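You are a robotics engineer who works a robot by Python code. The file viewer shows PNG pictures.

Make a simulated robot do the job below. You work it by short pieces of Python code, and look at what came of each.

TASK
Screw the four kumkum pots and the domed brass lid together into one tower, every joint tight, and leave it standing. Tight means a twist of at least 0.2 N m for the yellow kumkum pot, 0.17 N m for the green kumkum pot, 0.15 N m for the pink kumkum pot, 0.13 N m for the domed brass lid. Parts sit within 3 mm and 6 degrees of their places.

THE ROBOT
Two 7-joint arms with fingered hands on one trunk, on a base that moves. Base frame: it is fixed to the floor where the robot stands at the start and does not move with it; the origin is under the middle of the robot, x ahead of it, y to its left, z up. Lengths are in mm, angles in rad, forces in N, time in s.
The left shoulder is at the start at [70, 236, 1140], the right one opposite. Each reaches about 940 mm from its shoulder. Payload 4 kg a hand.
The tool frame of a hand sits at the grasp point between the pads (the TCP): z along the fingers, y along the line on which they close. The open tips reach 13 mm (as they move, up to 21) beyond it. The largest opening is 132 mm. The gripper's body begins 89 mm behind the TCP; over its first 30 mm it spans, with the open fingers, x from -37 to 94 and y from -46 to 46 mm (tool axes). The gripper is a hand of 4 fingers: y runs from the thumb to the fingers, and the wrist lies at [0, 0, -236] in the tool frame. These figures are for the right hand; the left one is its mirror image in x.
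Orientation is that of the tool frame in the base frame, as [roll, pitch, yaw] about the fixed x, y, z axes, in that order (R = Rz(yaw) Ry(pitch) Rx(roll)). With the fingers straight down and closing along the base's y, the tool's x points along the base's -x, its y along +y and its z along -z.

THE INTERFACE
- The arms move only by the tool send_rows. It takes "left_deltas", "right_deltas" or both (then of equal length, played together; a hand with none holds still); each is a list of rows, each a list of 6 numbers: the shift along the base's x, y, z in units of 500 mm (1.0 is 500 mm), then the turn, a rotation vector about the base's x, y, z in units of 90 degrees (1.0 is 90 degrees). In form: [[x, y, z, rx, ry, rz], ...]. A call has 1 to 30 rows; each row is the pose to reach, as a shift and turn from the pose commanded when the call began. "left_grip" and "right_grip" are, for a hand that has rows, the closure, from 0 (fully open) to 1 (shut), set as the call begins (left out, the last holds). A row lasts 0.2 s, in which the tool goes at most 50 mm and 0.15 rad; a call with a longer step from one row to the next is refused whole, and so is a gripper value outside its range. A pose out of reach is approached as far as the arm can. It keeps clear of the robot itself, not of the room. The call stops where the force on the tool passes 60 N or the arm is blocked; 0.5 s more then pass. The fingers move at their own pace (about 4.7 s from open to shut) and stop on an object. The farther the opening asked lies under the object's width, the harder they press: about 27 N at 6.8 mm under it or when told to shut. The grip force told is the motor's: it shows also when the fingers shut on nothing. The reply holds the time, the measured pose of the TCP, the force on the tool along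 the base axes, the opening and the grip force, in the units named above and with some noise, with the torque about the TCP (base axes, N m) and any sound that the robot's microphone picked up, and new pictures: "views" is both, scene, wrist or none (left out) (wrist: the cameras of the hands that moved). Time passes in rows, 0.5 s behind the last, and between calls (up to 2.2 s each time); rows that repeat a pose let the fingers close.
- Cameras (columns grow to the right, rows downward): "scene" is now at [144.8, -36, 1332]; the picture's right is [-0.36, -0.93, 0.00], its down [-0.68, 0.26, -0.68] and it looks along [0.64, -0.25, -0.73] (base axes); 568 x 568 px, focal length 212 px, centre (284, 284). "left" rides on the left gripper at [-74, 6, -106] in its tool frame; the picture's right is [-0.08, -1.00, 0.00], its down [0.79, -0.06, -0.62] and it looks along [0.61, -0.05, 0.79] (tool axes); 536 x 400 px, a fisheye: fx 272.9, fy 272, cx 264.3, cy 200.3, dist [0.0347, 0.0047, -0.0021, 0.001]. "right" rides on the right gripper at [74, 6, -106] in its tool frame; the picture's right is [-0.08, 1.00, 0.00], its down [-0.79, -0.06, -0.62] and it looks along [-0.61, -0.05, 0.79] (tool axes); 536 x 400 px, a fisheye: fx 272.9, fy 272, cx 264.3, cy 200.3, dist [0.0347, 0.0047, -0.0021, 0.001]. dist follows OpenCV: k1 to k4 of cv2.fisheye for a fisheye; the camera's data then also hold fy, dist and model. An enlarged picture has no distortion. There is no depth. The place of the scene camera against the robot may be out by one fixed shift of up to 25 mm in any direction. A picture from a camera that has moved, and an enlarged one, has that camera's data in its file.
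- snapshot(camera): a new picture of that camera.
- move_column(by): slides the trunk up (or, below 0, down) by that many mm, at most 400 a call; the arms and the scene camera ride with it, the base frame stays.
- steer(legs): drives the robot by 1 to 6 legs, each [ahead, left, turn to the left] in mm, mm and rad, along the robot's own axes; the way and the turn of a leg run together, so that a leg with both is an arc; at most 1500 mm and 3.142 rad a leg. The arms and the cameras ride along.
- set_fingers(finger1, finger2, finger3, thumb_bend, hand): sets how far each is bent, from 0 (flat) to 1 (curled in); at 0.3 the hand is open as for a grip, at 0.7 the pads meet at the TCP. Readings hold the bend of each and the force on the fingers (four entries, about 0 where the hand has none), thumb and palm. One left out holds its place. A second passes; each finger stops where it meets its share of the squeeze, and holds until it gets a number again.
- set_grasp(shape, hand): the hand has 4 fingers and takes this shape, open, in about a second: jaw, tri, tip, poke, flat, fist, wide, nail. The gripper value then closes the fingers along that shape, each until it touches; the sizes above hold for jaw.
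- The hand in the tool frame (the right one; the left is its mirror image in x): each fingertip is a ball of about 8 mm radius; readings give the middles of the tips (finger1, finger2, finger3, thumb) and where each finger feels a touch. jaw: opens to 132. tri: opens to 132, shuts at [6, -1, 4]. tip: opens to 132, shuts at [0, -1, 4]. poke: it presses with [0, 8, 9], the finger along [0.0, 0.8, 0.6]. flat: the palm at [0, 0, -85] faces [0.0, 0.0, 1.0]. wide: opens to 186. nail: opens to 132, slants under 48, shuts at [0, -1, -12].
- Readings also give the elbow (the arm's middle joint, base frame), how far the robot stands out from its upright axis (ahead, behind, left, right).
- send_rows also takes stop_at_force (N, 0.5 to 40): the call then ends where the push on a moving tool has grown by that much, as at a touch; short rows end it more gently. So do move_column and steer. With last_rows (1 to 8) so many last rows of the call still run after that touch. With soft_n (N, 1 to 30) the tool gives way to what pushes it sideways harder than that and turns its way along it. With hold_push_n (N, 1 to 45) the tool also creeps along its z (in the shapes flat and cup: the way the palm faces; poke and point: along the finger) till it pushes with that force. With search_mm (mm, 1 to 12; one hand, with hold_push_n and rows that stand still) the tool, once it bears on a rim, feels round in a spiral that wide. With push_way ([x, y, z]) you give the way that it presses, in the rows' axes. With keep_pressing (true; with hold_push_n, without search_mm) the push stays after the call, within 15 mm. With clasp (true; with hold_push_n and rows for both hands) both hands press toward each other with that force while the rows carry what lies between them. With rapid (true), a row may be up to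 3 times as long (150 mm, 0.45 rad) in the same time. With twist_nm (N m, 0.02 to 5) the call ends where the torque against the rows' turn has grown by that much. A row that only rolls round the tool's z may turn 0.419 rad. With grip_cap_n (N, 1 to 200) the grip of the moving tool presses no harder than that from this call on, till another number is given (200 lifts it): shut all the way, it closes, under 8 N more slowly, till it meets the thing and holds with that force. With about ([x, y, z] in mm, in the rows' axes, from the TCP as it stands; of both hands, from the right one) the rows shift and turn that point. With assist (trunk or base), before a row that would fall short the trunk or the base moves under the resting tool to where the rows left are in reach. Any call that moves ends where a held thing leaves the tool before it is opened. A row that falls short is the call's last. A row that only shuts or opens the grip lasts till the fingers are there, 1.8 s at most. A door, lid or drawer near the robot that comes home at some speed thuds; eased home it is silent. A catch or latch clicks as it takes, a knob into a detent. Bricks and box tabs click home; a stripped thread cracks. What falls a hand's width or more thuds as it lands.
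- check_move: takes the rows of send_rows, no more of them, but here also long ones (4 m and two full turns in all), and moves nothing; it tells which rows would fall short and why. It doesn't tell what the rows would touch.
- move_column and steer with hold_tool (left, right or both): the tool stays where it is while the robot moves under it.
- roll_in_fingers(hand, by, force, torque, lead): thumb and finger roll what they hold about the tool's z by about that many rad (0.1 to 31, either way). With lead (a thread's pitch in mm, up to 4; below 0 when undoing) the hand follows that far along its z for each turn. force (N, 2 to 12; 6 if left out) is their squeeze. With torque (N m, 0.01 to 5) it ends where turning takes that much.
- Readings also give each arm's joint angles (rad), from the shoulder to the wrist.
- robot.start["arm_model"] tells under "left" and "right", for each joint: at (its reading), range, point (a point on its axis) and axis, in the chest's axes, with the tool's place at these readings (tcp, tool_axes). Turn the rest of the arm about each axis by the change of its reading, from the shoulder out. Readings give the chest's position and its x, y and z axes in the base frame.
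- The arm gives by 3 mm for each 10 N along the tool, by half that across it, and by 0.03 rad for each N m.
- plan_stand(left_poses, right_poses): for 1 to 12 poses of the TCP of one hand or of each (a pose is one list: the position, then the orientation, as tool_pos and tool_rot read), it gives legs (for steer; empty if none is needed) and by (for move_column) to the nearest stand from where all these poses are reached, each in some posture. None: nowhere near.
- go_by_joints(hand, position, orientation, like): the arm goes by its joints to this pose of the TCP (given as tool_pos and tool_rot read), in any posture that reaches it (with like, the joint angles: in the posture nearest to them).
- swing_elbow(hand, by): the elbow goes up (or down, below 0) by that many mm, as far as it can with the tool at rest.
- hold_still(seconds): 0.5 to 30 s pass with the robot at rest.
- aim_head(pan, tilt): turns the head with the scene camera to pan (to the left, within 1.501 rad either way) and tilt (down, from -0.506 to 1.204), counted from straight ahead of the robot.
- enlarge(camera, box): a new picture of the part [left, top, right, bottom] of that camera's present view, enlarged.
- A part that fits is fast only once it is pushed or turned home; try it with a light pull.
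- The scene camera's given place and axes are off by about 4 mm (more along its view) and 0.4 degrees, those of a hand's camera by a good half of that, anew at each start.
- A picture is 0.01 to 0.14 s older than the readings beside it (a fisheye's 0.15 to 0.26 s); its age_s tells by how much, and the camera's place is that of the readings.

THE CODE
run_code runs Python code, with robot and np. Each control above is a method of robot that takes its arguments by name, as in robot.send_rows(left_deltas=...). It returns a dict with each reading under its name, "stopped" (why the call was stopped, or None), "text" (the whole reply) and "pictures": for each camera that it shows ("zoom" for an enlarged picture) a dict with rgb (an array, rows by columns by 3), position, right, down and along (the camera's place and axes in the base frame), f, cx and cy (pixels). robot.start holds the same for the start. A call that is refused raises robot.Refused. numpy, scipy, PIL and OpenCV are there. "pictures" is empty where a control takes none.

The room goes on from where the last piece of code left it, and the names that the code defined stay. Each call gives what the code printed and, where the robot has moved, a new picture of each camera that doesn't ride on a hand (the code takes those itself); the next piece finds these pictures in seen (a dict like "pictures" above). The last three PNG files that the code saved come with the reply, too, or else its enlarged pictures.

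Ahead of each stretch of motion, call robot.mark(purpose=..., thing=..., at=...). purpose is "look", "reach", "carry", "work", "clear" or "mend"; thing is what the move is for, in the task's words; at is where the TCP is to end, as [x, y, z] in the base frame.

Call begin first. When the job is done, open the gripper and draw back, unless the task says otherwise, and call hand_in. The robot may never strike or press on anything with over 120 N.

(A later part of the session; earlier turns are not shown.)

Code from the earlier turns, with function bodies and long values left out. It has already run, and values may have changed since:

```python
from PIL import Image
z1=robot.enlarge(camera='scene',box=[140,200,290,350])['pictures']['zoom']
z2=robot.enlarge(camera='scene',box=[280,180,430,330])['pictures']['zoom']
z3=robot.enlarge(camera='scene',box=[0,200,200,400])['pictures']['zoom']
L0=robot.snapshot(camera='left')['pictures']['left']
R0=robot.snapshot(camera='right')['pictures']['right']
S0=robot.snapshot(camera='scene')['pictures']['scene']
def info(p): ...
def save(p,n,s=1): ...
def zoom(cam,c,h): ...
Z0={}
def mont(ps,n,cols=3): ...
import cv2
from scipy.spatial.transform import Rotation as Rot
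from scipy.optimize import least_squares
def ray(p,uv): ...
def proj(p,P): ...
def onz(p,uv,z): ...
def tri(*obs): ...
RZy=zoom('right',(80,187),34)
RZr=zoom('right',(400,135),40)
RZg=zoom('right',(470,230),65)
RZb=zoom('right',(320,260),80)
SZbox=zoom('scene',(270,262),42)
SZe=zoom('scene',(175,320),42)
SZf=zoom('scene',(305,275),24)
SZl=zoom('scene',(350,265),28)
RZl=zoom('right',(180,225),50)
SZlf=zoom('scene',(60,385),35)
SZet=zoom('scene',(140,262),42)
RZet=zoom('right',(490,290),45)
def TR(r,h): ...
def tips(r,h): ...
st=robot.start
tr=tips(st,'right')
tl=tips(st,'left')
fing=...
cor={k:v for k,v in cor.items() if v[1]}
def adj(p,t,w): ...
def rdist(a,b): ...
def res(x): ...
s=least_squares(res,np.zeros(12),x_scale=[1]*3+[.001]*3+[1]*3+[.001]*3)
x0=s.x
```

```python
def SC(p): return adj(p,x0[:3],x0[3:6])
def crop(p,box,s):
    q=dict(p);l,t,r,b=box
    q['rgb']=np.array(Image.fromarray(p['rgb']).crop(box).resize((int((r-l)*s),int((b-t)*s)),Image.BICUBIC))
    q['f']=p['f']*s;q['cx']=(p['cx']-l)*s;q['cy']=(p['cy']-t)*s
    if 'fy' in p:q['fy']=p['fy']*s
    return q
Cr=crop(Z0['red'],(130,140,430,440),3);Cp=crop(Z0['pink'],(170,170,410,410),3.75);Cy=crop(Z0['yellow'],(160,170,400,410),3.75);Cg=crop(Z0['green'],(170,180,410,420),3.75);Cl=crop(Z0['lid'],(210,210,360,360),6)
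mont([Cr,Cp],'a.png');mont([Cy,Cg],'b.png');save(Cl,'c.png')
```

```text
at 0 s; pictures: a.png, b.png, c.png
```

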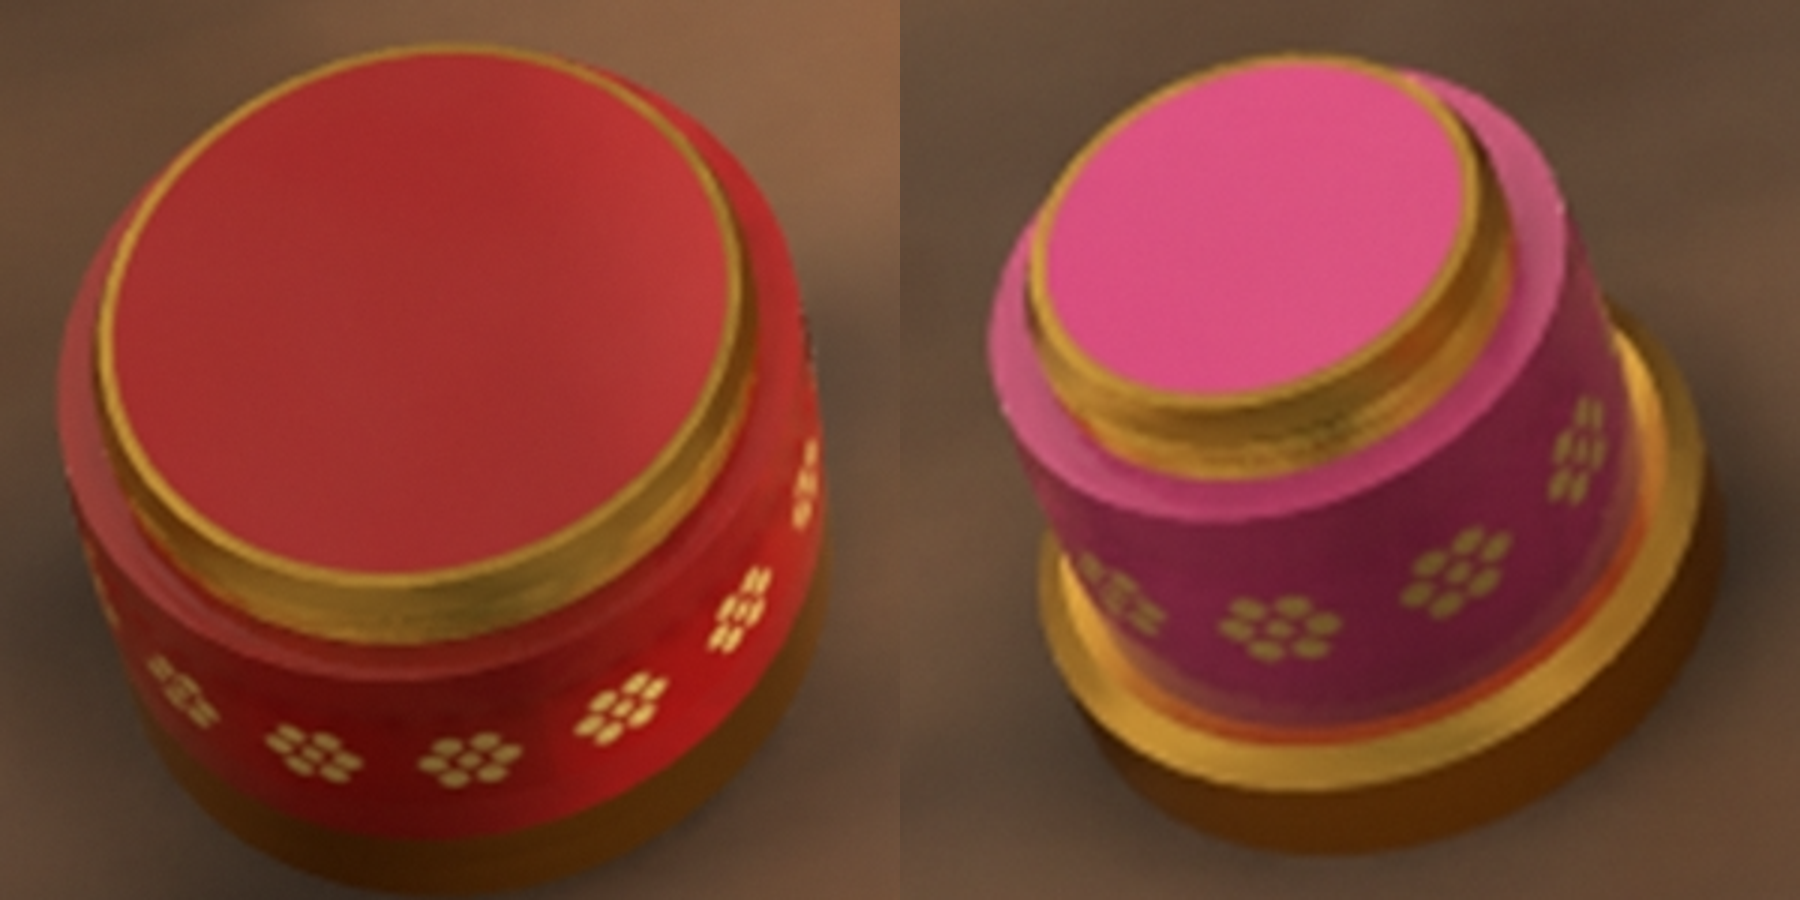

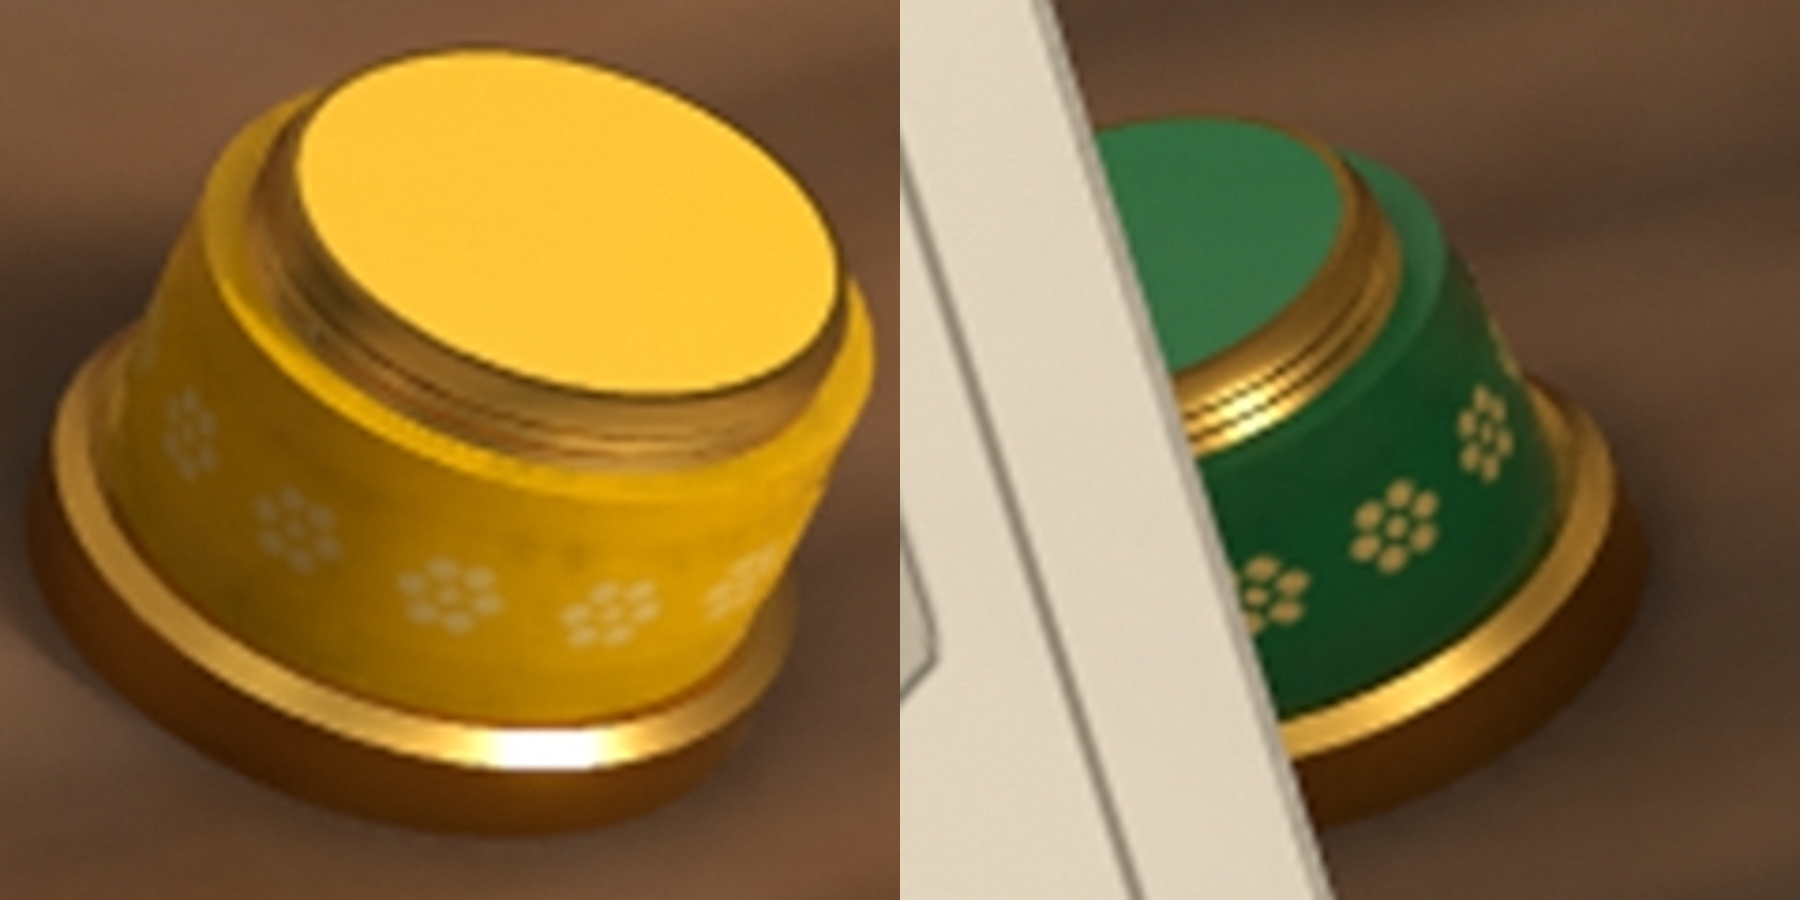

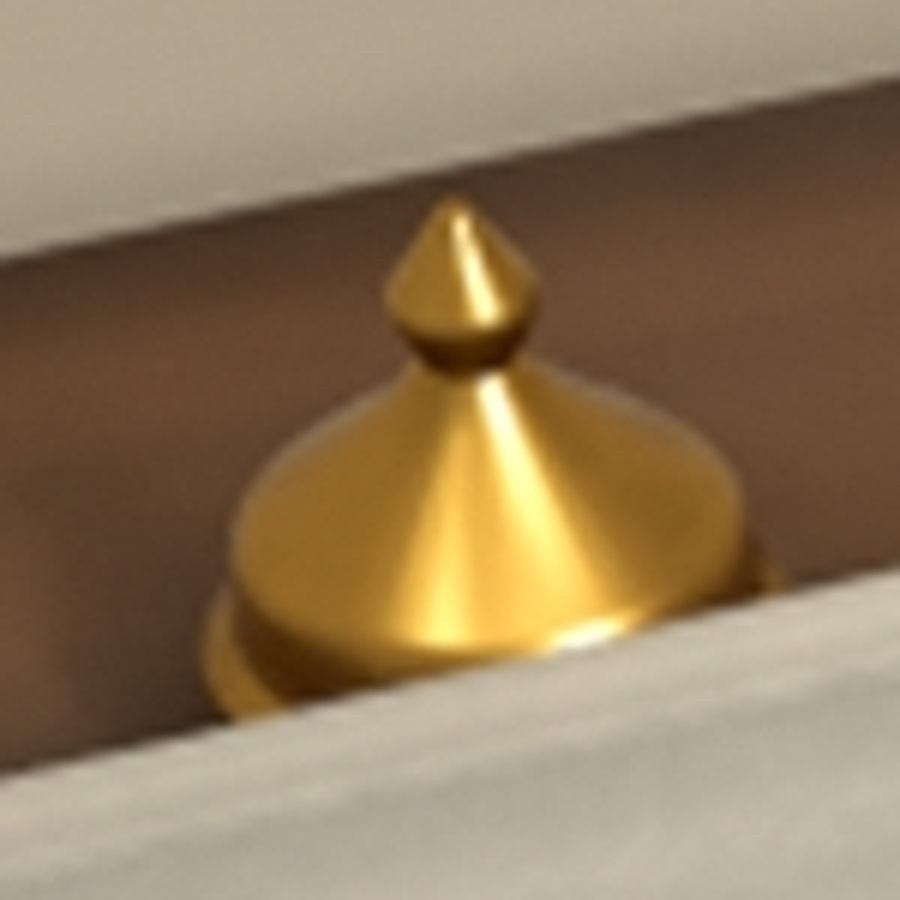

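```python
ZT=775.
def fitrings(p,rings,zt=ZT,off=(0,0)):
    # rings: dict name-> pts ; first ring lies at zt
    names=list(rings); n=len(names)
    c0=onz(p,np.mean(rings[names[-1]],0)-off,zt+40)
    def f(x):
        r=[]
        for i,k in enumerate(names):
            z=zt+(0 if i==0 else x[2+n+i-1])
            for uv in rings[k]:
                P=onz(p,np.array(uv)-off,z); r.append(np.hypot(P[0]-x[0],P[1]-x[1])-x[2+i])
        return r
    s=least_squares(f,[c0[0],c0[1]]+[25]*n+list(np.linspace(8,40,n-1)))
    print('centre',s.x[:2].round(1),{k:(round(2*s.x[2+i],1),round(0 if i==0 else s.x[2+n+i-1],1)) for i,k in enumerate(names)},'rms',np.std(s.fun).round(2))
    return s.x
ringsR=dict(bot=[(165,775),(250,848),(340,883),(440,893),(560,873),(680,815),(780,715),(823,620)],
 sk=[(200,765),(300,820),(430,840),(560,820),(680,755),(780,645)],
 sh=[(58,400),(85,520),(170,615),(280,667),(390,682),(520,660),(640,595),(790,250),(740,165),(650,90),(85,280)],
 nb=[(200,590),(300,635),(400,645),(520,622),(640,555),(730,440)],
 top=[(98,350),(135,220),(250,105),(450,43),(600,75),(700,165),(741,280),(690,440),(560,545),(380,588),(220,545),(125,450)])
fitrings(SC(Cr),ringsR)
ringsP=dict(bot=[(1110,760),(1200,830),(1330,857),(1480,830),(1620,745),(1700,640),(1724,540)],
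 sk=[(1040,590),(1075,690),(1170,765),(1300,792),(1450,765),(1590,680),(1680,560),(1703,460),(1670,350)],
 bb=[(1180,720),(1300,742),(1440,715),(1560,640),(1635,540)],
 sh=[(988,340),(1020,440),(1110,505),(1220,522),(1370,487),(1490,395),(1563,250),(1530,140),(1440,75),(1015,250)],
 nb=[(1100,445),(1230,480),(1360,450),(1470,365),(1513,260)],
 top=[(1031,270),(1080,160),(1180,85),(1300,53),(1420,90),(1479,190),(1440,300),(1340,378),(1210,408),(1085,365)])
fitrings(SC(Cp),ringsP,off=(900,0))
ringsY=dict(bot=[(27,530),(65,640),(170,735),(320,805),(490,838),(640,815),(735,750)],
 sk=[(55,450),(90,560),(200,665),(350,737),(540,770),(680,745),(775,675),(85,365)],
 bb=[(115,510),(200,610),(350,690),(530,725),(660,705)],
 sh=[(205,220),(250,335),(370,425),(520,485),(660,500),(800,460),(874,350),(240,130)],
 nb=[(250,230),(300,345),(430,430),(620,473),(760,445)],
 top=[(294,165),(340,80),(480,46),(640,80),(780,170),(843,275),(790,368),(660,400),(500,365),(360,280)])
fitrings(SC(Cy),ringsY)
ringsG=dict(bot=[(1320,830),(1440,795),(1550,720),(1625,630),(1648,550)],
 sk=[(1295,760),(1420,720),(1530,640),(1600,550),(1615,480),(1580,405)],
 bb=[(1280,720),(1400,680),(1500,610),(1560,530)],
 sh=[(1220,490),(1330,430),(1410,345),(1447,260),(1420,190),(1360,155)],
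 top=[(1100,130),(1200,113),(1300,130),(1355,200),(1325,280),(1250,345),(1180,380)])
fitrings(SC(Cg),ringsG,off=(900,0))
for z in (790,795):
    a=onz(SC(Cl),(230,560),z);b=onz(SC(Cl),(745,510),z);print(a,b,np.linalg.norm(a-b))
print('table edges',[onz(SC(S0),np.array(u)/2.5,ZT).round() for u in [(0,1090),(660,858),(1078,708),(400,617),(800,537)]])
print('easel base',onz(SC(SZe),(930-568,70),ZT+3),onz(SC(S0),(5/2.5,943/2.5),ZT+3),onz(RZg,(250,586-536),ZT+3))
print('bangles',onz(SC(z1),(246,245),ZT+8),onz(RZg,(227,893-536),ZT+8),onz(SC(z2),(100,207),ZT+8))
print('box lid', [ (lambda o,d:(o+d*(-110-o[1])/d[1]).round())(*ray(SC(S0),np.array(u)/2.5)) for u in [(558,459),(606,535),(640,700)]])
```

```text
centre [489.1 -74.9] {'bot': (np.float64(59.9), 0), 'sk': (np.float64(58.6), np.float64(7.2)), 'sh': (np.float64(58.8), np.float64(32.0)), 'nb': (np.float64(52.1), np.float64(31.7)), 'top': (np.float64(50.3), np.float64(38.4))} rms 0.16
centre [569.7  16.5] {'bot': (np.float64(43.9), 0), 'sk': (np.float64(44.5), np.float64(8.6)), 'bb': (np.float64(39.5), np.float64(10.8)), 'sh': (np.float64(37.4), np.float64(35.1)), 'nb': (np.float64(30.6), np.float64(34.7)), 'top': (np.float64(28.7), np.float64(41.4))} rms 0.15
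centre [ 543.9 -595.7] {'bot': (np.float64(58.4), 0), 'sk': (np.float64(58.3), np.float64(7.8)), 'bb': (np.float64(52.9), np.float64(10.2)), 'sh': (np.float64(51.3), np.float64(34.5)), 'nb': (np.float64(43.9), np.float64(33.8)), 'top': (np.float64(41.6), np.float64(41.1))} rms 0.24
centre [833.8 159.5] {'bot': (np.float64(50.9), 0), 'sk': (np.float64(51.7), np.float64(8.0)), 'bb': (np.float64(46.9), np.float64(10.4)), 'sh': (np.float64(45.2), np.float64(34.0)), 'top': (np.float64(35.9), np.float64(41.2))} rms 0.29
[ 957.57  -203.994  790.   ] [ 951.417 -235.696  790.   ] 32.29352228933344
[ 949.948 -202.524  795.   ] [ 943.852 -233.927  795.   ] 31.989685043879838
table edges [array([430., 487., 775.]), array([435., -97., 775.]), array([ 445., -719.,  775.]), array([1016.,  183.,  775.]), array([1013., -574.,  775.])]
easel base [725.23   91.909 778.   ] [577.729 539.719 778.   ] [535.232 109.514 778.   ]
bangles [821.709  17.5   783.   ] [890.681 265.77  783.   ] [ 865.946 -428.239  783.   ]
box lid [array([ 817., -110., 1067.]), array([ 545., -110., 1107.]), array([ 495., -110.,  965.])]
at 0 s; pictures: none, as the robot has not moved
```

```python
def ony(p,uv,y):
    o,d=ray(p,uv);return o+d*(y-o[1])/d[1]
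def onx(p,uv,x):
    o,d=ray(p,uv);return o+d*(x-o[0])/d[0]
print('torso low edge',ony(L0,(303,281),0),'column foot',ony(L0,(281,149),0),'base front',ony(L0,(289,55),0),ony(L0,(288,74),0))
print('box lid',onx(SC(S0),np.array((558,459))/2.5,850),onx(SC(S0),np.array((606,535))/2.5,600),onx(SC(S0),np.array((640,700))/2.5,600),onx(SC(S0),np.array((559,507))/2.5,850))
print('wall corner', ray(SC(S0),np.array((1120,265))/2.5), ray(SC(S0),np.array((975,615))/2.5))
AM=robot.start['arm_model']
def fk(h,q,base=(0,0,0),cz=1140.):
    m=AM[h];R=np.eye(3);t=np.zeros(3);pts=[]
    for i in range(7):
        p=np.array(m['point'][i]);a=np.array(m['axis'][i]);a=a/np.linalg.norm(a)
        pts.append(R@p+t)
        Ri=Rot.from_rotvec(a*(q[i]-m['at'][i])).as_matrix()
        t=R@(p-Ri@p)+t;R=R@Ri
    tcp=R@np.array(m['tcp'])+t;Rt=R@np.array(m['tool_axes']).T
    B=Rot.from_euler('z',base[2]).as_matrix();o=np.array([base[0],base[1],cz])+B@np.array([3.,0,0])
    return B@tcp+o,B@Rt,np.array(pts)@B.T+o
print(fk('right',st['right_joint angles']))
def Rdown(yaw): return Rot.from_euler('z',yaw).as_matrix()@np.diag([-1.,1,-1])
def pose(p,R): return [float(v) for v in p]+[float(v) for v in Rot.from_matrix(R).as_euler('xyz')]
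P={'red':np.array([489,-75.]),'yellow':np.array([544,-596.]),'green':np.array([834,160.]),'pink':np.array([570,16.5]),'lid':np.array([957,-220.])}
for k in ('yellow','green','lid'):
    r=robot.plan_stand(right_poses=[pose([*P[k],800],Rdown(0))]);print(k,r['text'] if r else r)
r=robot.plan_stand(right_poses=[pose([*P[k],800],Rdown(0)) for k in P]);print(r)
r=robot.check_move(right_deltas=[[(544-409)/500,(-596+261)/500,(800-1021)/500,0,0,0]]);print(r)
```

```text
torso low edge [ 29.905   0.    896.239] column foot [-36.926   0.    303.202] base front [274.178   0.    196.067] [214.721   0.    235.934]
box lid [ 850.    -113.108 1054.049] [ 600.    -118.571 1077.753] [ 600.    -128.703  858.384] [ 850.    -101.898  994.002]
wall corner (array([ 147.449,  -47.713, 1321.428]), array([ 0.617, -0.78 , -0.102])) (array([ 147.449,  -47.713, 1321.428]), array([ 0.516, -0.668, -0.536]))
(array([ 407.277, -260.533, 1024.027]), array([[-1.   ,  0.   ,  0.006],
       [ 0.   ,  1.   , -0.002],
       [-0.006, -0.002, -1.   ]]), array([[  70.1  , -161.7  , 1140.5  ],
       [  70.1  , -234.9  , 1140.6  ],
       [  94.622, -303.627, 1214.96 ],
       [ 179.464, -449.736, 1392.698],
       [ 357.837, -243.717, 1320.187],
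       [ 405.771, -260.055, 1260.324],
       [ 406.165, -260.12 , 1205.325]]))
yellow legs: [[75.0, 0.0, 0.0]]
by: 0.0
green legs: [[300.0, 150.0, 0.0]]
by: 0.0
lid legs: [[375.0, 0.0, 0.0]]
by: 0.0
{'stopped': None, 'text': 'legs: [[450.0, 75.0, 0.0]]\nby: 200.0', 'legs': [[450.0, 75.0, 0.0]], 'by': 200.0, 'pictures': {}}
{'stopped': None, 'text': 'every row is in reach\nright fingertips at the last pose, as now bent (base frame): [[520.0, -522.0, 796.0], [543.0, -522.0, 796.0], [566.0, -522.0, 796.0], [543.0, -671.0, 797.0]]', 'every row is in reach': '', 'right fingertips at the last pose, as now bent (base frame)': [[520.0, -522.0, 796.0], [543.0, -522.0, 796.0], [566.0, -522.0, 796.0], [543.0, -671.0, 797.0]], 'pictures': {}}
at 0 s; pictures: scene
```

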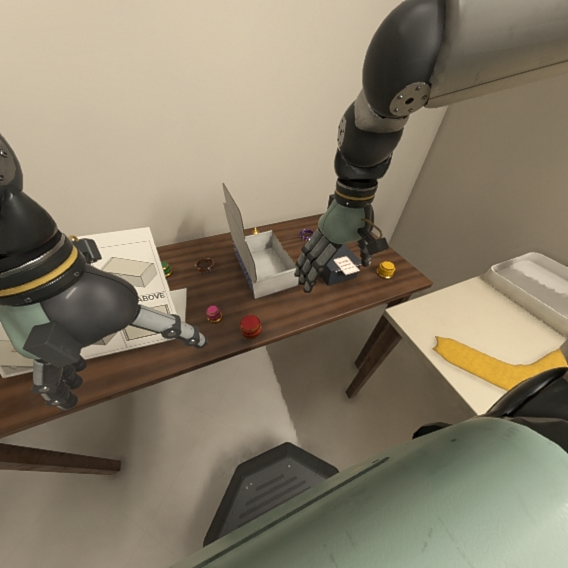

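```python
def ik(h,p,R,q0,base=(0,0,0),cz=1140.,w=0.02):
    rg=np.array(AM[h]['range']);q=np.clip(np.array(q0,float),rg[:,0]+.011,rg[:,1]-.011)
    for ww in (w*100,w):
        qq=q.copy()
        def f(q):
            a,B,_=fk(h,q,base,cz);return np.r_[(a-p),300*Rot.from_matrix(B@R.T).as_rotvec(),ww*(q-qq)]
        s=least_squares(f,q,bounds=(rg[:,0]+.01,rg[:,1]-.01),max_nfev=40);q=s.x
    return q,np.linalg.norm(s.fun[:6])
def Rhold(yaw,tilt,roll):
    R0_=np.array([[0,0,-1.],[0,1,0],[1,0,0]]).T
    return Rot.from_euler('z',yaw,degrees=True).as_matrix()@Rot.from_euler('y',tilt,degrees=True).as_matrix()@Rot.from_euler('x',roll,degrees=True).as_matrix()@R0_
RH=Rhold(-30,6,17);print(RH)
rng=np.random.default_rng(0)
rg=np.array(AM['left']['range'])
for i in range(14):
    q,e=ik('left',np.array([489,-75,805.]),RH,st['left_joint angles'] if i==0 else rng.uniform(rg[:,0],rg[:,1]))
    if e<1: pts=fk('left',q)[2];print(q.round(2),pts[3].round(),pts[4].round(),pts[5].round())
def delta(p0,R0_,p,R): return [float(v) for v in np.r_[(np.array(p)-p0)/500,Rot.from_matrix(R@R0_.T).as_rotvec()/(np.pi/2)]]
pl,Rl=TR(st,'left');pr,Rr=TR(st,'right')
print(robot.check_move(left_deltas=[delta(pl,Rl,[400,-20,850],RH),delta(pl,Rl,[489,-75,805],RH)])['text'])
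print('white table',tri((SC(S0),(386,310)),(R0,(108,97))))
# overlay grid of the tool's xz plane on the right hand
im=z2['rgb'].copy();im=cv2.resize(im,None,fx=2,fy=2,interpolation=cv2.INTER_CUBIC)
def line(im,p,A,B,c=(0,255,0),s=1):
    uv=proj(p,np.linspace(A,B,20))*s;cv2.polylines(im,[(uv*16).astype(np.int32)],False,c,1,cv2.LINE_AA,4)
for x in (-60,-40,0,40,74,94,110):
    line(im,SC(z2),pr+Rr@[x,6,-89],pr+Rr@[x,6,-180],s=2)
for z in (-89,-106,-130,-155,-180):
    line(im,SC(z2),pr+Rr@[-60,6,z],pr+Rr@[110,6,z],s=2)
im2=cv2.resize(z3['rgb'].copy(),None,fx=2,fy=2,interpolation=cv2.INTER_CUBIC)
for x in (60,40,0,-40,-74,-94,-110):
    line(im2,SC(z3),pl+Rl@[x,0,-89],pl+Rl@[x,0,-180],s=2)
for z in (-89,-106,-130,-155,-180):
    line(im2,SC(z3),pl+Rl@[60,0,z],pl+Rl@[-110,0,z],s=2)
mont([im],'a.png');mont([im2],'b.png')
```

```text
[[ 0.06   0.505  0.861]
 [ 0.303  0.813 -0.497]
 [-0.951  0.291 -0.105]]
[ 1.52 -0.15 -2.45  1.97 -1.17 -1.83 -1.48] [ 409.  164. 1100.] [295.   4. 897.] [285.  43. 830.]
[-0.29  0.1  -0.67  2.03  0.16 -0.26  1.15] [ -4. 253. 800.] [217.  79. 818.] [285.  42. 830.]
[ 1.59 -0.21 -2.52  1.99 -0.95 -1.79 -1.58] [ 407.  146. 1122.] [296.  11. 901.] [285.  43. 830.]
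[ 1.44 -0.09 -2.36  1.94 -1.37 -1.88 -1.39] [ 408.  182. 1075.] [295.  -2. 893.] [285.  43. 830.]
[-0.33  0.05 -0.61  2.03  0.09 -0.26  1.11] [-17. 235. 803.] [217.  78. 818.] [285.  42. 830.]
left hand would fall short: row 1, 2 (row 1: joint 4, 5 at its end (1 is at the shoulder); short by 195.0 mm and 1.344 rad; another posture of the arm reaches the last pose; with assist the robot looks for a place from which the rows are in reach)
left fingertips at the last pose, as now bent (base frame): [[528.0, -24.0, 848.0], [529.0, -17.0, 826.0], [531.0, -10.0, 805.0], [453.0, -138.0, 783.0]]
white table (array([ 405. , -484.7,  779.6]), [2.9, 2.9])
at 0 s; pictures: scene, a.png, b.png
```

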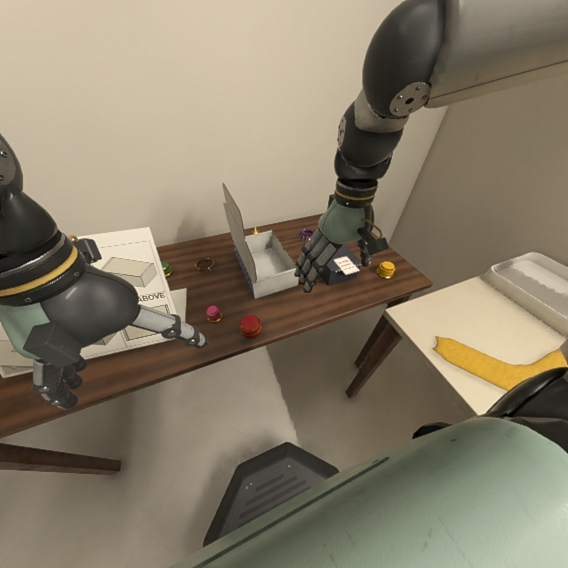

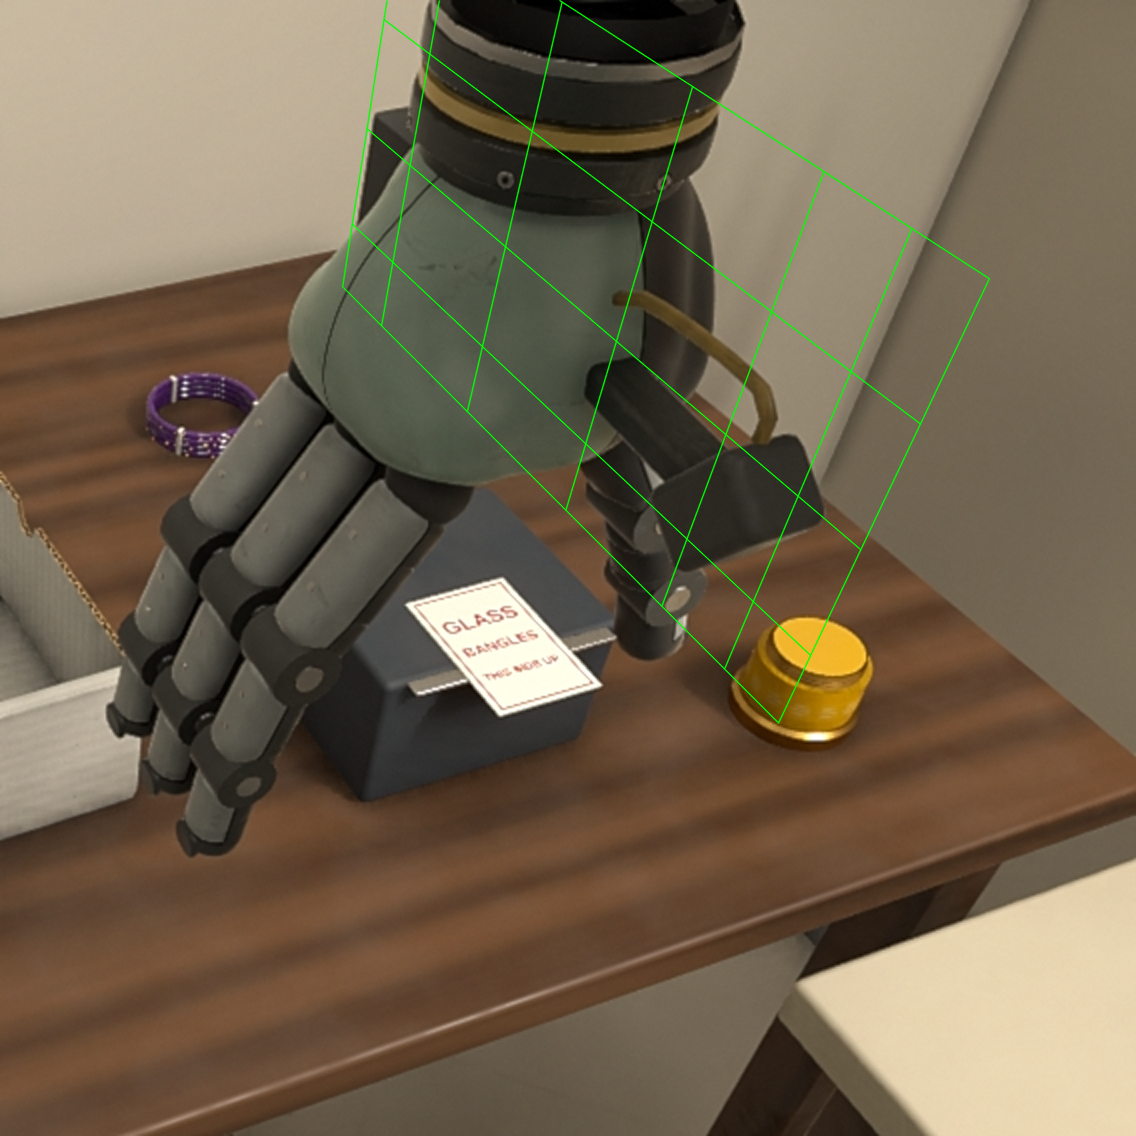

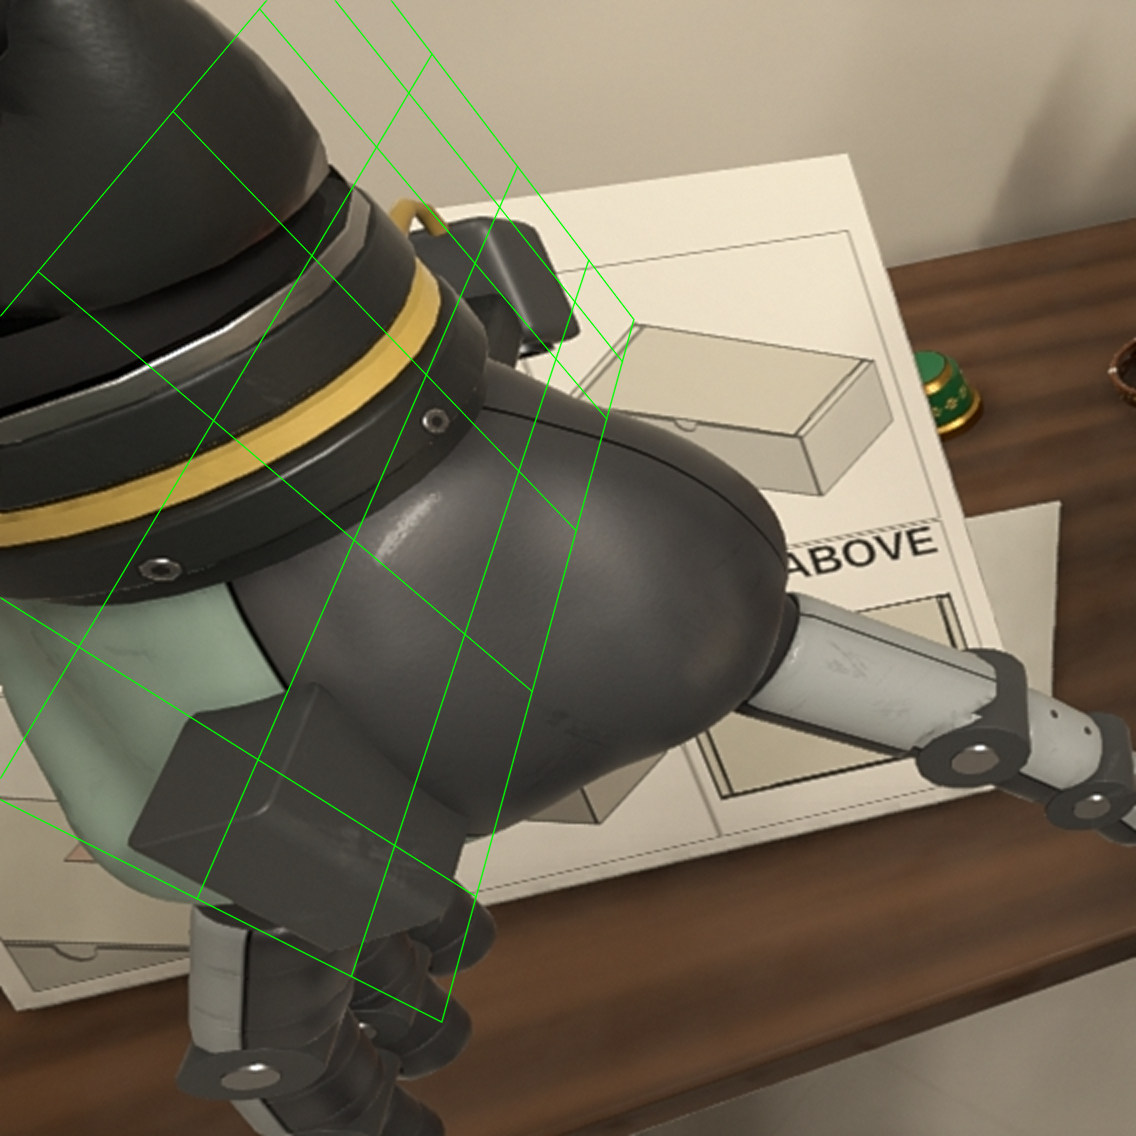

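```python
def family(h,p,R,base=(0,0,0),cz=1140.,n=40):
    rg=np.array(AM[h]['range']);out=[]
    for i in range(n):
        q,e=ik(h,np.array(p,float),R,rng.uniform(rg[:,0],rg[:,1]),base,cz)
        if e<1 and all(np.abs(q-o).max()>0.15 for o in out): out.append(q)
    return sorted(out,key=lambda q:q[0])
q0l=np.array(st['left_joint angles'])
pre=np.array([395,-20,880.])
for q in family('left',pre,RH,n=70):
    pts=fk('left',q)[2]
    path=np.array([fk('left',q0l+(q-q0l)*s)[0] for s in np.linspace(0,1,21)])
    print(q.round(2),'elbow',pts[3].round(),'j5',pts[4].round(),'path min',path.min(0).round(),'max',path.max(0).round(), 'dq',np.abs(q-q0l).max().round(2))
```

```text
[-0.89 -0.39 -0.23  2.44 -0.6  -0.36  0.92] elbow [-158.   97.  916.] j5 [121. 127. 887.] path min [  99. -191.  880.] max [ 411.   89. 1193.] dq 3.21
[-0.82 -0.18 -0.36  2.45 -0.34 -0.35  0.96] elbow [-158.  164.  887.] j5 [121. 128. 887.] path min [ 117. -191.  880.] max [ 408.   89. 1171.] dq 3.14
[-0.69  0.1  -0.55  2.45 -0.   -0.34  1.01] elbow [-129.  254.  855.] j5 [122. 130. 887.] path min [ 144. -188.  880.] max [ 404.   89. 1143.] dq 3.01
[-0.49  0.35 -0.79  2.45  0.35 -0.35  1.06] elbow [-66. 333. 834.] j5 [123. 131. 887.] path min [ 172. -183.  880.] max [ 403.   89. 1119.] dq 2.81
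[-0.32  0.48 -0.99  2.44  0.58 -0.36  1.09] elbow [-13. 372. 830.] j5 [123. 131. 886.] path min [ 187. -180.  880.] max [ 402.   89. 1107.] dq 2.64
[-0.18  0.54 -1.14  2.44  0.73 -0.37  1.11] elbow [ 28. 391. 831.] j5 [123. 131. 885.] path min [ 195. -179.  880.] max [ 402.   89. 1100.] dq 2.5
[ 0.07  0.61 -1.42  2.44  0.97 -0.39  1.14] elbow [ 96. 409. 838.] j5 [124. 132. 883.] path min [ 205. -178.  880.] max [ 402.   89. 1092.] dq 2.41
[ 0.32  0.61 -1.7   2.43  1.21 -0.42  1.16] elbow [162. 410. 852.] j5 [125. 132. 881.] path min [ 211. -180.  880.] max [ 402.   89. 1087.] dq 2.62
[ 0.57  0.56 -1.98  2.42  1.46 -0.45  1.18] elbow [228. 395. 873.] j5 [126. 132. 879.] path min [ 210. -185.  880.] max [ 401.   89. 1085.] dq 2.87
at 0 s; pictures: none, as the robot has not moved
```

```python
def simdown(h,q,wps,base=(0,0,0),cz=1140.,n=8,show=True):
    # wps: list of (x,y,z,yaw) starting with the present one
    for a,b in zip(wps[:-1],wps[1:]):
        emax=0
        for s in np.linspace(0,1,n+1)[1:]:
            w=np.array(a)*(1-s)+np.array(b)*s
            q,e=ik(h,w[:3],Rdown(w[3]),q,base,cz);emax=max(e,emax)
        pts=fk(h,q,base,cz)[2]
        if show: print(b,q.round(2),'elb',pts[3].round(),'j5',pts[4].round(),'err',round(emax,1))
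    return q
q=simdown('right',st['right_joint angles'],[(*pr,0),(530,-590,900,1.9),(544,-596,800,1.9),(500,-560,900,2.2),(489,-75,870,4.0),(489,-75,833,4.0)])
for via in ([[450,100,1050],Rhold(-30,45,8)],[[470,60,1000],Rhold(-30,30,10)],[[440,30,900],Rhold(-30,60,10)],[[420,200,900],Rhold(0,60,0)],[[400,300,950],Rhold(0,40,0)]):
    print(via[0],robot.check_move(left_deltas=[delta(pl,Rl,*via),delta(pl,Rl,[425,-38,850],RH),delta(pl,Rl,[489,-75,805],RH)])['text'][:230])
for q in family('left',pl,Rl,n=50):
    pts=fk('left',q)[2];print(q.round(2),pts[3].round(),pts[4].round())
```

```text
(530, -590, 900, 1.9) [-0.71  2.45 -0.11  1.35 -0.63  0.81 -1.39] elb [ 267. -458. 1322.] j5 [ 502. -540. 1190.] err 0.0
(544, -596, 800, 1.9) [-0.98  2.4  -0.    1.24 -0.52  0.72 -1.34] elb [ 301. -469. 1257.] j5 [ 516. -552. 1095.] err 0.0
(500, -560, 900, 2.2) [-0.58  2.48 -0.19  1.56 -0.57  0.73 -1.6 ] elb [ 243. -454. 1350.] j5 [ 470. -517. 1195.] err 0.0
(489, -75, 870, 4.0) [-1.14  2.56  1.18  2.03 -1.16  0.23 -2.55] elb [ 353. -403. 1258.] j5 [ 444. -145. 1190.] err 54.3
(489, -75, 833, 4.0) [-1.14  2.56  1.08  2.05 -1.05  0.18 -2.56] elb [ 353. -404. 1255.] j5 [ 445. -155. 1159.] err 62.5
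[450, 100, 1050] left hand would fall short: row 1, 2, 3 (row 1: joint 4, 5 at its end (1 is at the shoulder); short by 40.0 mm and 0.349 rad; another posture of the arm reaches the last pose; with assist the robot looks for a place from which the
[470, 60, 1000] left hand would fall short: row 1, 2, 3 (row 1: joint 4, 5 at its end (1 is at the shoulder); short by 93.0 mm and 0.75 rad; another posture of the arm reaches the last pose; with assist the robot looks for a place from which the 
[440, 30, 900] left hand would fall short: row 2, 3 (row 2: joint 4, 5 at its end (1 is at the shoulder); short by 58.0 mm and 0.663 rad; another posture of the arm reaches the last pose; with assist the robot looks for a place from which the ro
[420, 200, 900] left hand would fall short: row 1, 2, 3 (row 1: joint 4, 5 at its end (1 is at the shoulder); short by 124.0 mm and 0.314 rad; another posture of the arm reaches the last pose; with assist the robot looks for a place from which th
[400, 300, 950] left hand would fall short: row 1, 2, 3 (row 1: joint 4 at its end (1 is at the shoulder); short by 192.0 mm and 0.681 rad; another posture of the arm reaches the last pose; with assist the robot looks for a place from which the r
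[ 2.51  0.52 -1.74  2.32 -1.19  0.8  -1.26] [ 261.  383. 1392.] [ 272.  106. 1344.]
[ 2.74  0.47 -2.    2.33 -0.9   0.84 -1.21] [ 207.  367. 1433.] [ 271.  109. 1341.]
[ 2.86  0.42 -2.14  2.34 -0.74  0.86 -1.18] [ 177.  352. 1451.] [ 271.  111. 1340.]
[ 2.96  0.35 -2.26  2.34 -0.58  0.87 -1.16] [ 150.  334. 1465.] [ 271.  112. 1339.]
at 0 s; pictures: scene
```

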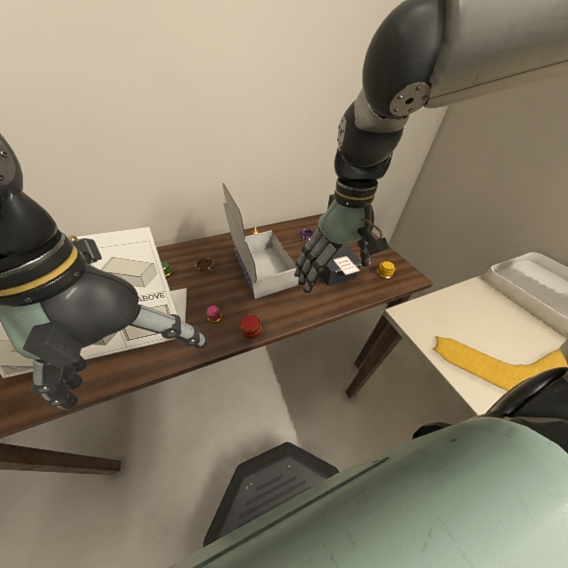

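```python
def showfam(h,p,R,base=(0,0,0),cz=1140.,n=40):
    print('--',h,p,base,cz)
    for q in family(h,p,R,base,cz,n):
        pts=fk(h,q,base,cz)[2];print(q.round(2),pts[3].round(),pts[4].round())
for cz in (1140,1260):
    showfam('right',[489,-75,833],Rdown(0),cz=cz)
    showfam('right',[489,-75,930],Rdown(0),cz=cz)
    showfam('right',[834,160,800],Rdown(0),(190,0,0.52),cz=cz)
showfam('right',[544,-596,800],Rdown(0),cz=1260)
print(robot.check_move(right_deltas=[delta(pr,Rr,p,Rdown(y)) for p,y in [((530,-590,900),1.5),((544,-596,800),1.5),((500,-560,900),2),((489,-75,870),3),((489,-75,833),3)]])['text'])
```

```text
-- right [489, -75, 833] (0, 0, 0) 1140
[ 1.69  0.4  -1.71  1.8  -1.46  0.09  1.4 ] [ 400. -342. 1177.] [ 482.  -74. 1147.]
[ 2.29  0.05 -2.56  1.91 -0.51  0.43  1.72] [ 349. -235. 1350.] [ 457.  -80. 1141.]
-- right [489, -75, 930] (0, 0, 0) 1140
[ 1.95  0.39 -1.75  1.82 -1.46  0.34  1.41] [ 380. -340. 1260.] [ 463.  -71. 1240.]
[ 2.39  0.21 -2.34  1.91 -0.79  0.59  1.62] [ 321. -284. 1378.] [ 446.  -77. 1232.]
-- right [834, 160, 800] (190, 0, 0.52) 1140
[ 1.59  0.38 -1.72  1.11 -1.46  0.08  1.25] [ 707.  -91. 1144.] [ 828.  162. 1114.]
[ 1.71  0.36 -1.97  1.17 -1.3   0.26  1.34] [ 704.  -87. 1177.] [ 814.  165. 1112.]
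[ 1.86  0.3  -2.27  1.26 -1.06  0.45  1.49] [ 694.  -74. 1218.] [ 800.  163. 1107.]
[ 1.98  0.2  -2.56  1.33 -0.76  0.59  1.69] [ 676.  -53. 1254.] [ 791.  155. 1102.]
-- right [489, -75, 833] (0, 0, 0) 1260
[ 1.38  0.38 -1.68  1.65 -1.41 -0.18  1.26] [ 398. -336. 1196.] [ 503.  -79. 1146.]
[ 1.51  0.36 -1.86  1.68 -1.27 -0.09  1.31] [ 405. -330. 1232.] [ 496.  -77. 1147.]
-- right [489, -75, 930] (0, 0, 0) 1260
[ 1.63  0.4  -1.71  1.78 -1.45  0.03  1.38] [ 402. -341. 1277.] [ 486.  -74. 1245.]
-- right [834, 160, 800] (190, 0, 0.52) 1260
[ 0.58 -0.08  0.04  1.2  -0.4  -1.8  -0.66] [543. -39. 989.] [ 787.  100. 1018.]
[ 0.64 -0.02 -0.31  1.13  0.78 -1.82 -1.56] [560. -41. 999.] [ 758.  159. 1017.]
[ 0.69 -0.02 -0.38  1.03  1.07 -1.83 -1.8 ] [ 570.  -31. 1012.] [ 760.  177. 1016.]
[ 0.8  -0.07  0.28  0.83 -1.46 -1.82  0.26] [ 594.  -21. 1040.] [ 853.   87. 1017.]
[ 1.21  0.31 -1.29  0.83 -1.46 -0.36  0.97] [ 685.  -75. 1151.] [ 857.  145. 1110.]
[ 1.28  0.32 -1.47  0.87 -1.4  -0.22  1.04] [ 690.  -76. 1166.] [ 848.  152. 1113.]
[ 1.41  0.32 -1.79  0.95 -1.26  0.03  1.17] [ 697.  -72. 1199.] [ 832.  161. 1115.]
[ 1.48  0.3  -1.97  0.99 -1.16  0.15  1.26] [ 698.  -67. 1218.] [ 822.  164. 1114.]
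[ 1.62  0.24 -2.3   1.09 -0.93  0.36  1.46] [ 696.  -51. 1256.] [ 807.  163. 1110.]
[ 1.68 -0.39  2.46  1.12  0.81  0.43  2.8 ] [ 597.   94. 1272.] [ 823.  129. 1108.]
[ 1.71  0.17 -2.56  1.15 -0.69  0.48  1.66] [ 687.  -32. 1284.] [ 798.  157. 1106.]
-- right [544, -596, 800] (0, 0, 0) 1260
[ 0.55  0.39  0.47  1.08  0.26 -1.74 -2.43] [ 261. -379. 1007.] [ 493. -538. 1023.]
[ 0.58  0.4   0.4   1.03  0.54 -1.74 -2.66] [ 267. -381. 1013.] [ 508. -528. 1023.]
[ 0.59  0.4   0.67  1.02 -0.59 -1.74 -1.74] [ 264. -388. 1014.] [ 468. -583. 1023.]
[ 0.61  0.41  0.34  0.97  0.77 -1.74 -2.85] [ 276. -383. 1021.] [ 521. -522. 1023.]
[ 0.73  0.59  0.54  0.67 -1.32 -1.56 -1.02] [ 277. -441. 1070.] [ 477. -637. 1037.]
[ 0.81  0.71  0.15  0.54 -1.44 -1.23 -0.79] [ 280. -466. 1105.] [ 491. -648. 1063.]
[ 0.95  0.37  0.56  0.56  1.42 -1.31  2.68] [ 344. -376. 1097.] [ 578. -528. 1056.]
[ 0.96  0.83 -0.51  0.51 -1.46 -0.68 -0.58] [ 286. -482. 1142.] [ 517. -637. 1097.]
[ 1.02  0.35  0.75  0.52  1.45 -1.1   2.58] [ 354. -376. 1115.] [ 581. -537. 1072.]
[ 1.04  0.87 -0.84  0.55 -1.43 -0.43 -0.48] [ 288. -486. 1156.] [ 529. -625. 1108.]
[ 1.19  0.92 -1.34  0.65 -1.34 -0.08 -0.31] [ 290. -493. 1180.] [ 542. -602. 1114.]
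[1.44 0.35 2.02 0.77 1.19 0.21 1.96] [ 383. -380. 1207.] [ 529. -602. 1113.]
[ 1.5   0.93 -2.13  0.85 -1.05  0.36  0.03] [ 297. -498. 1228.] [ 543. -568. 1110.]
[ 1.64  0.89 -2.48  0.94 -0.85  0.5   0.22] [ 305. -493. 1253.] [ 536. -559. 1105.]
[1.69 0.46 2.56 1.01 0.65 0.58 1.44] [ 375. -403. 1271.] [ 501. -590. 1102.]
right hand would fall short: row 4, 5 (row 4: joint 1, 2 at its end (1 is at the shoulder); short by 79.0 mm and 0.175 rad; another posture of the arm reaches the last pose; with assist the robot looks for a place from which the rows are in reach)
right fingertips at the last pose, as now bent (base frame): [[500.0, -151.0, 829.0], [478.0, -148.0, 829.0], [455.0, -145.0, 829.0], [499.0, 0.0, 830.0]]
at 0 s; pictures: scene
```

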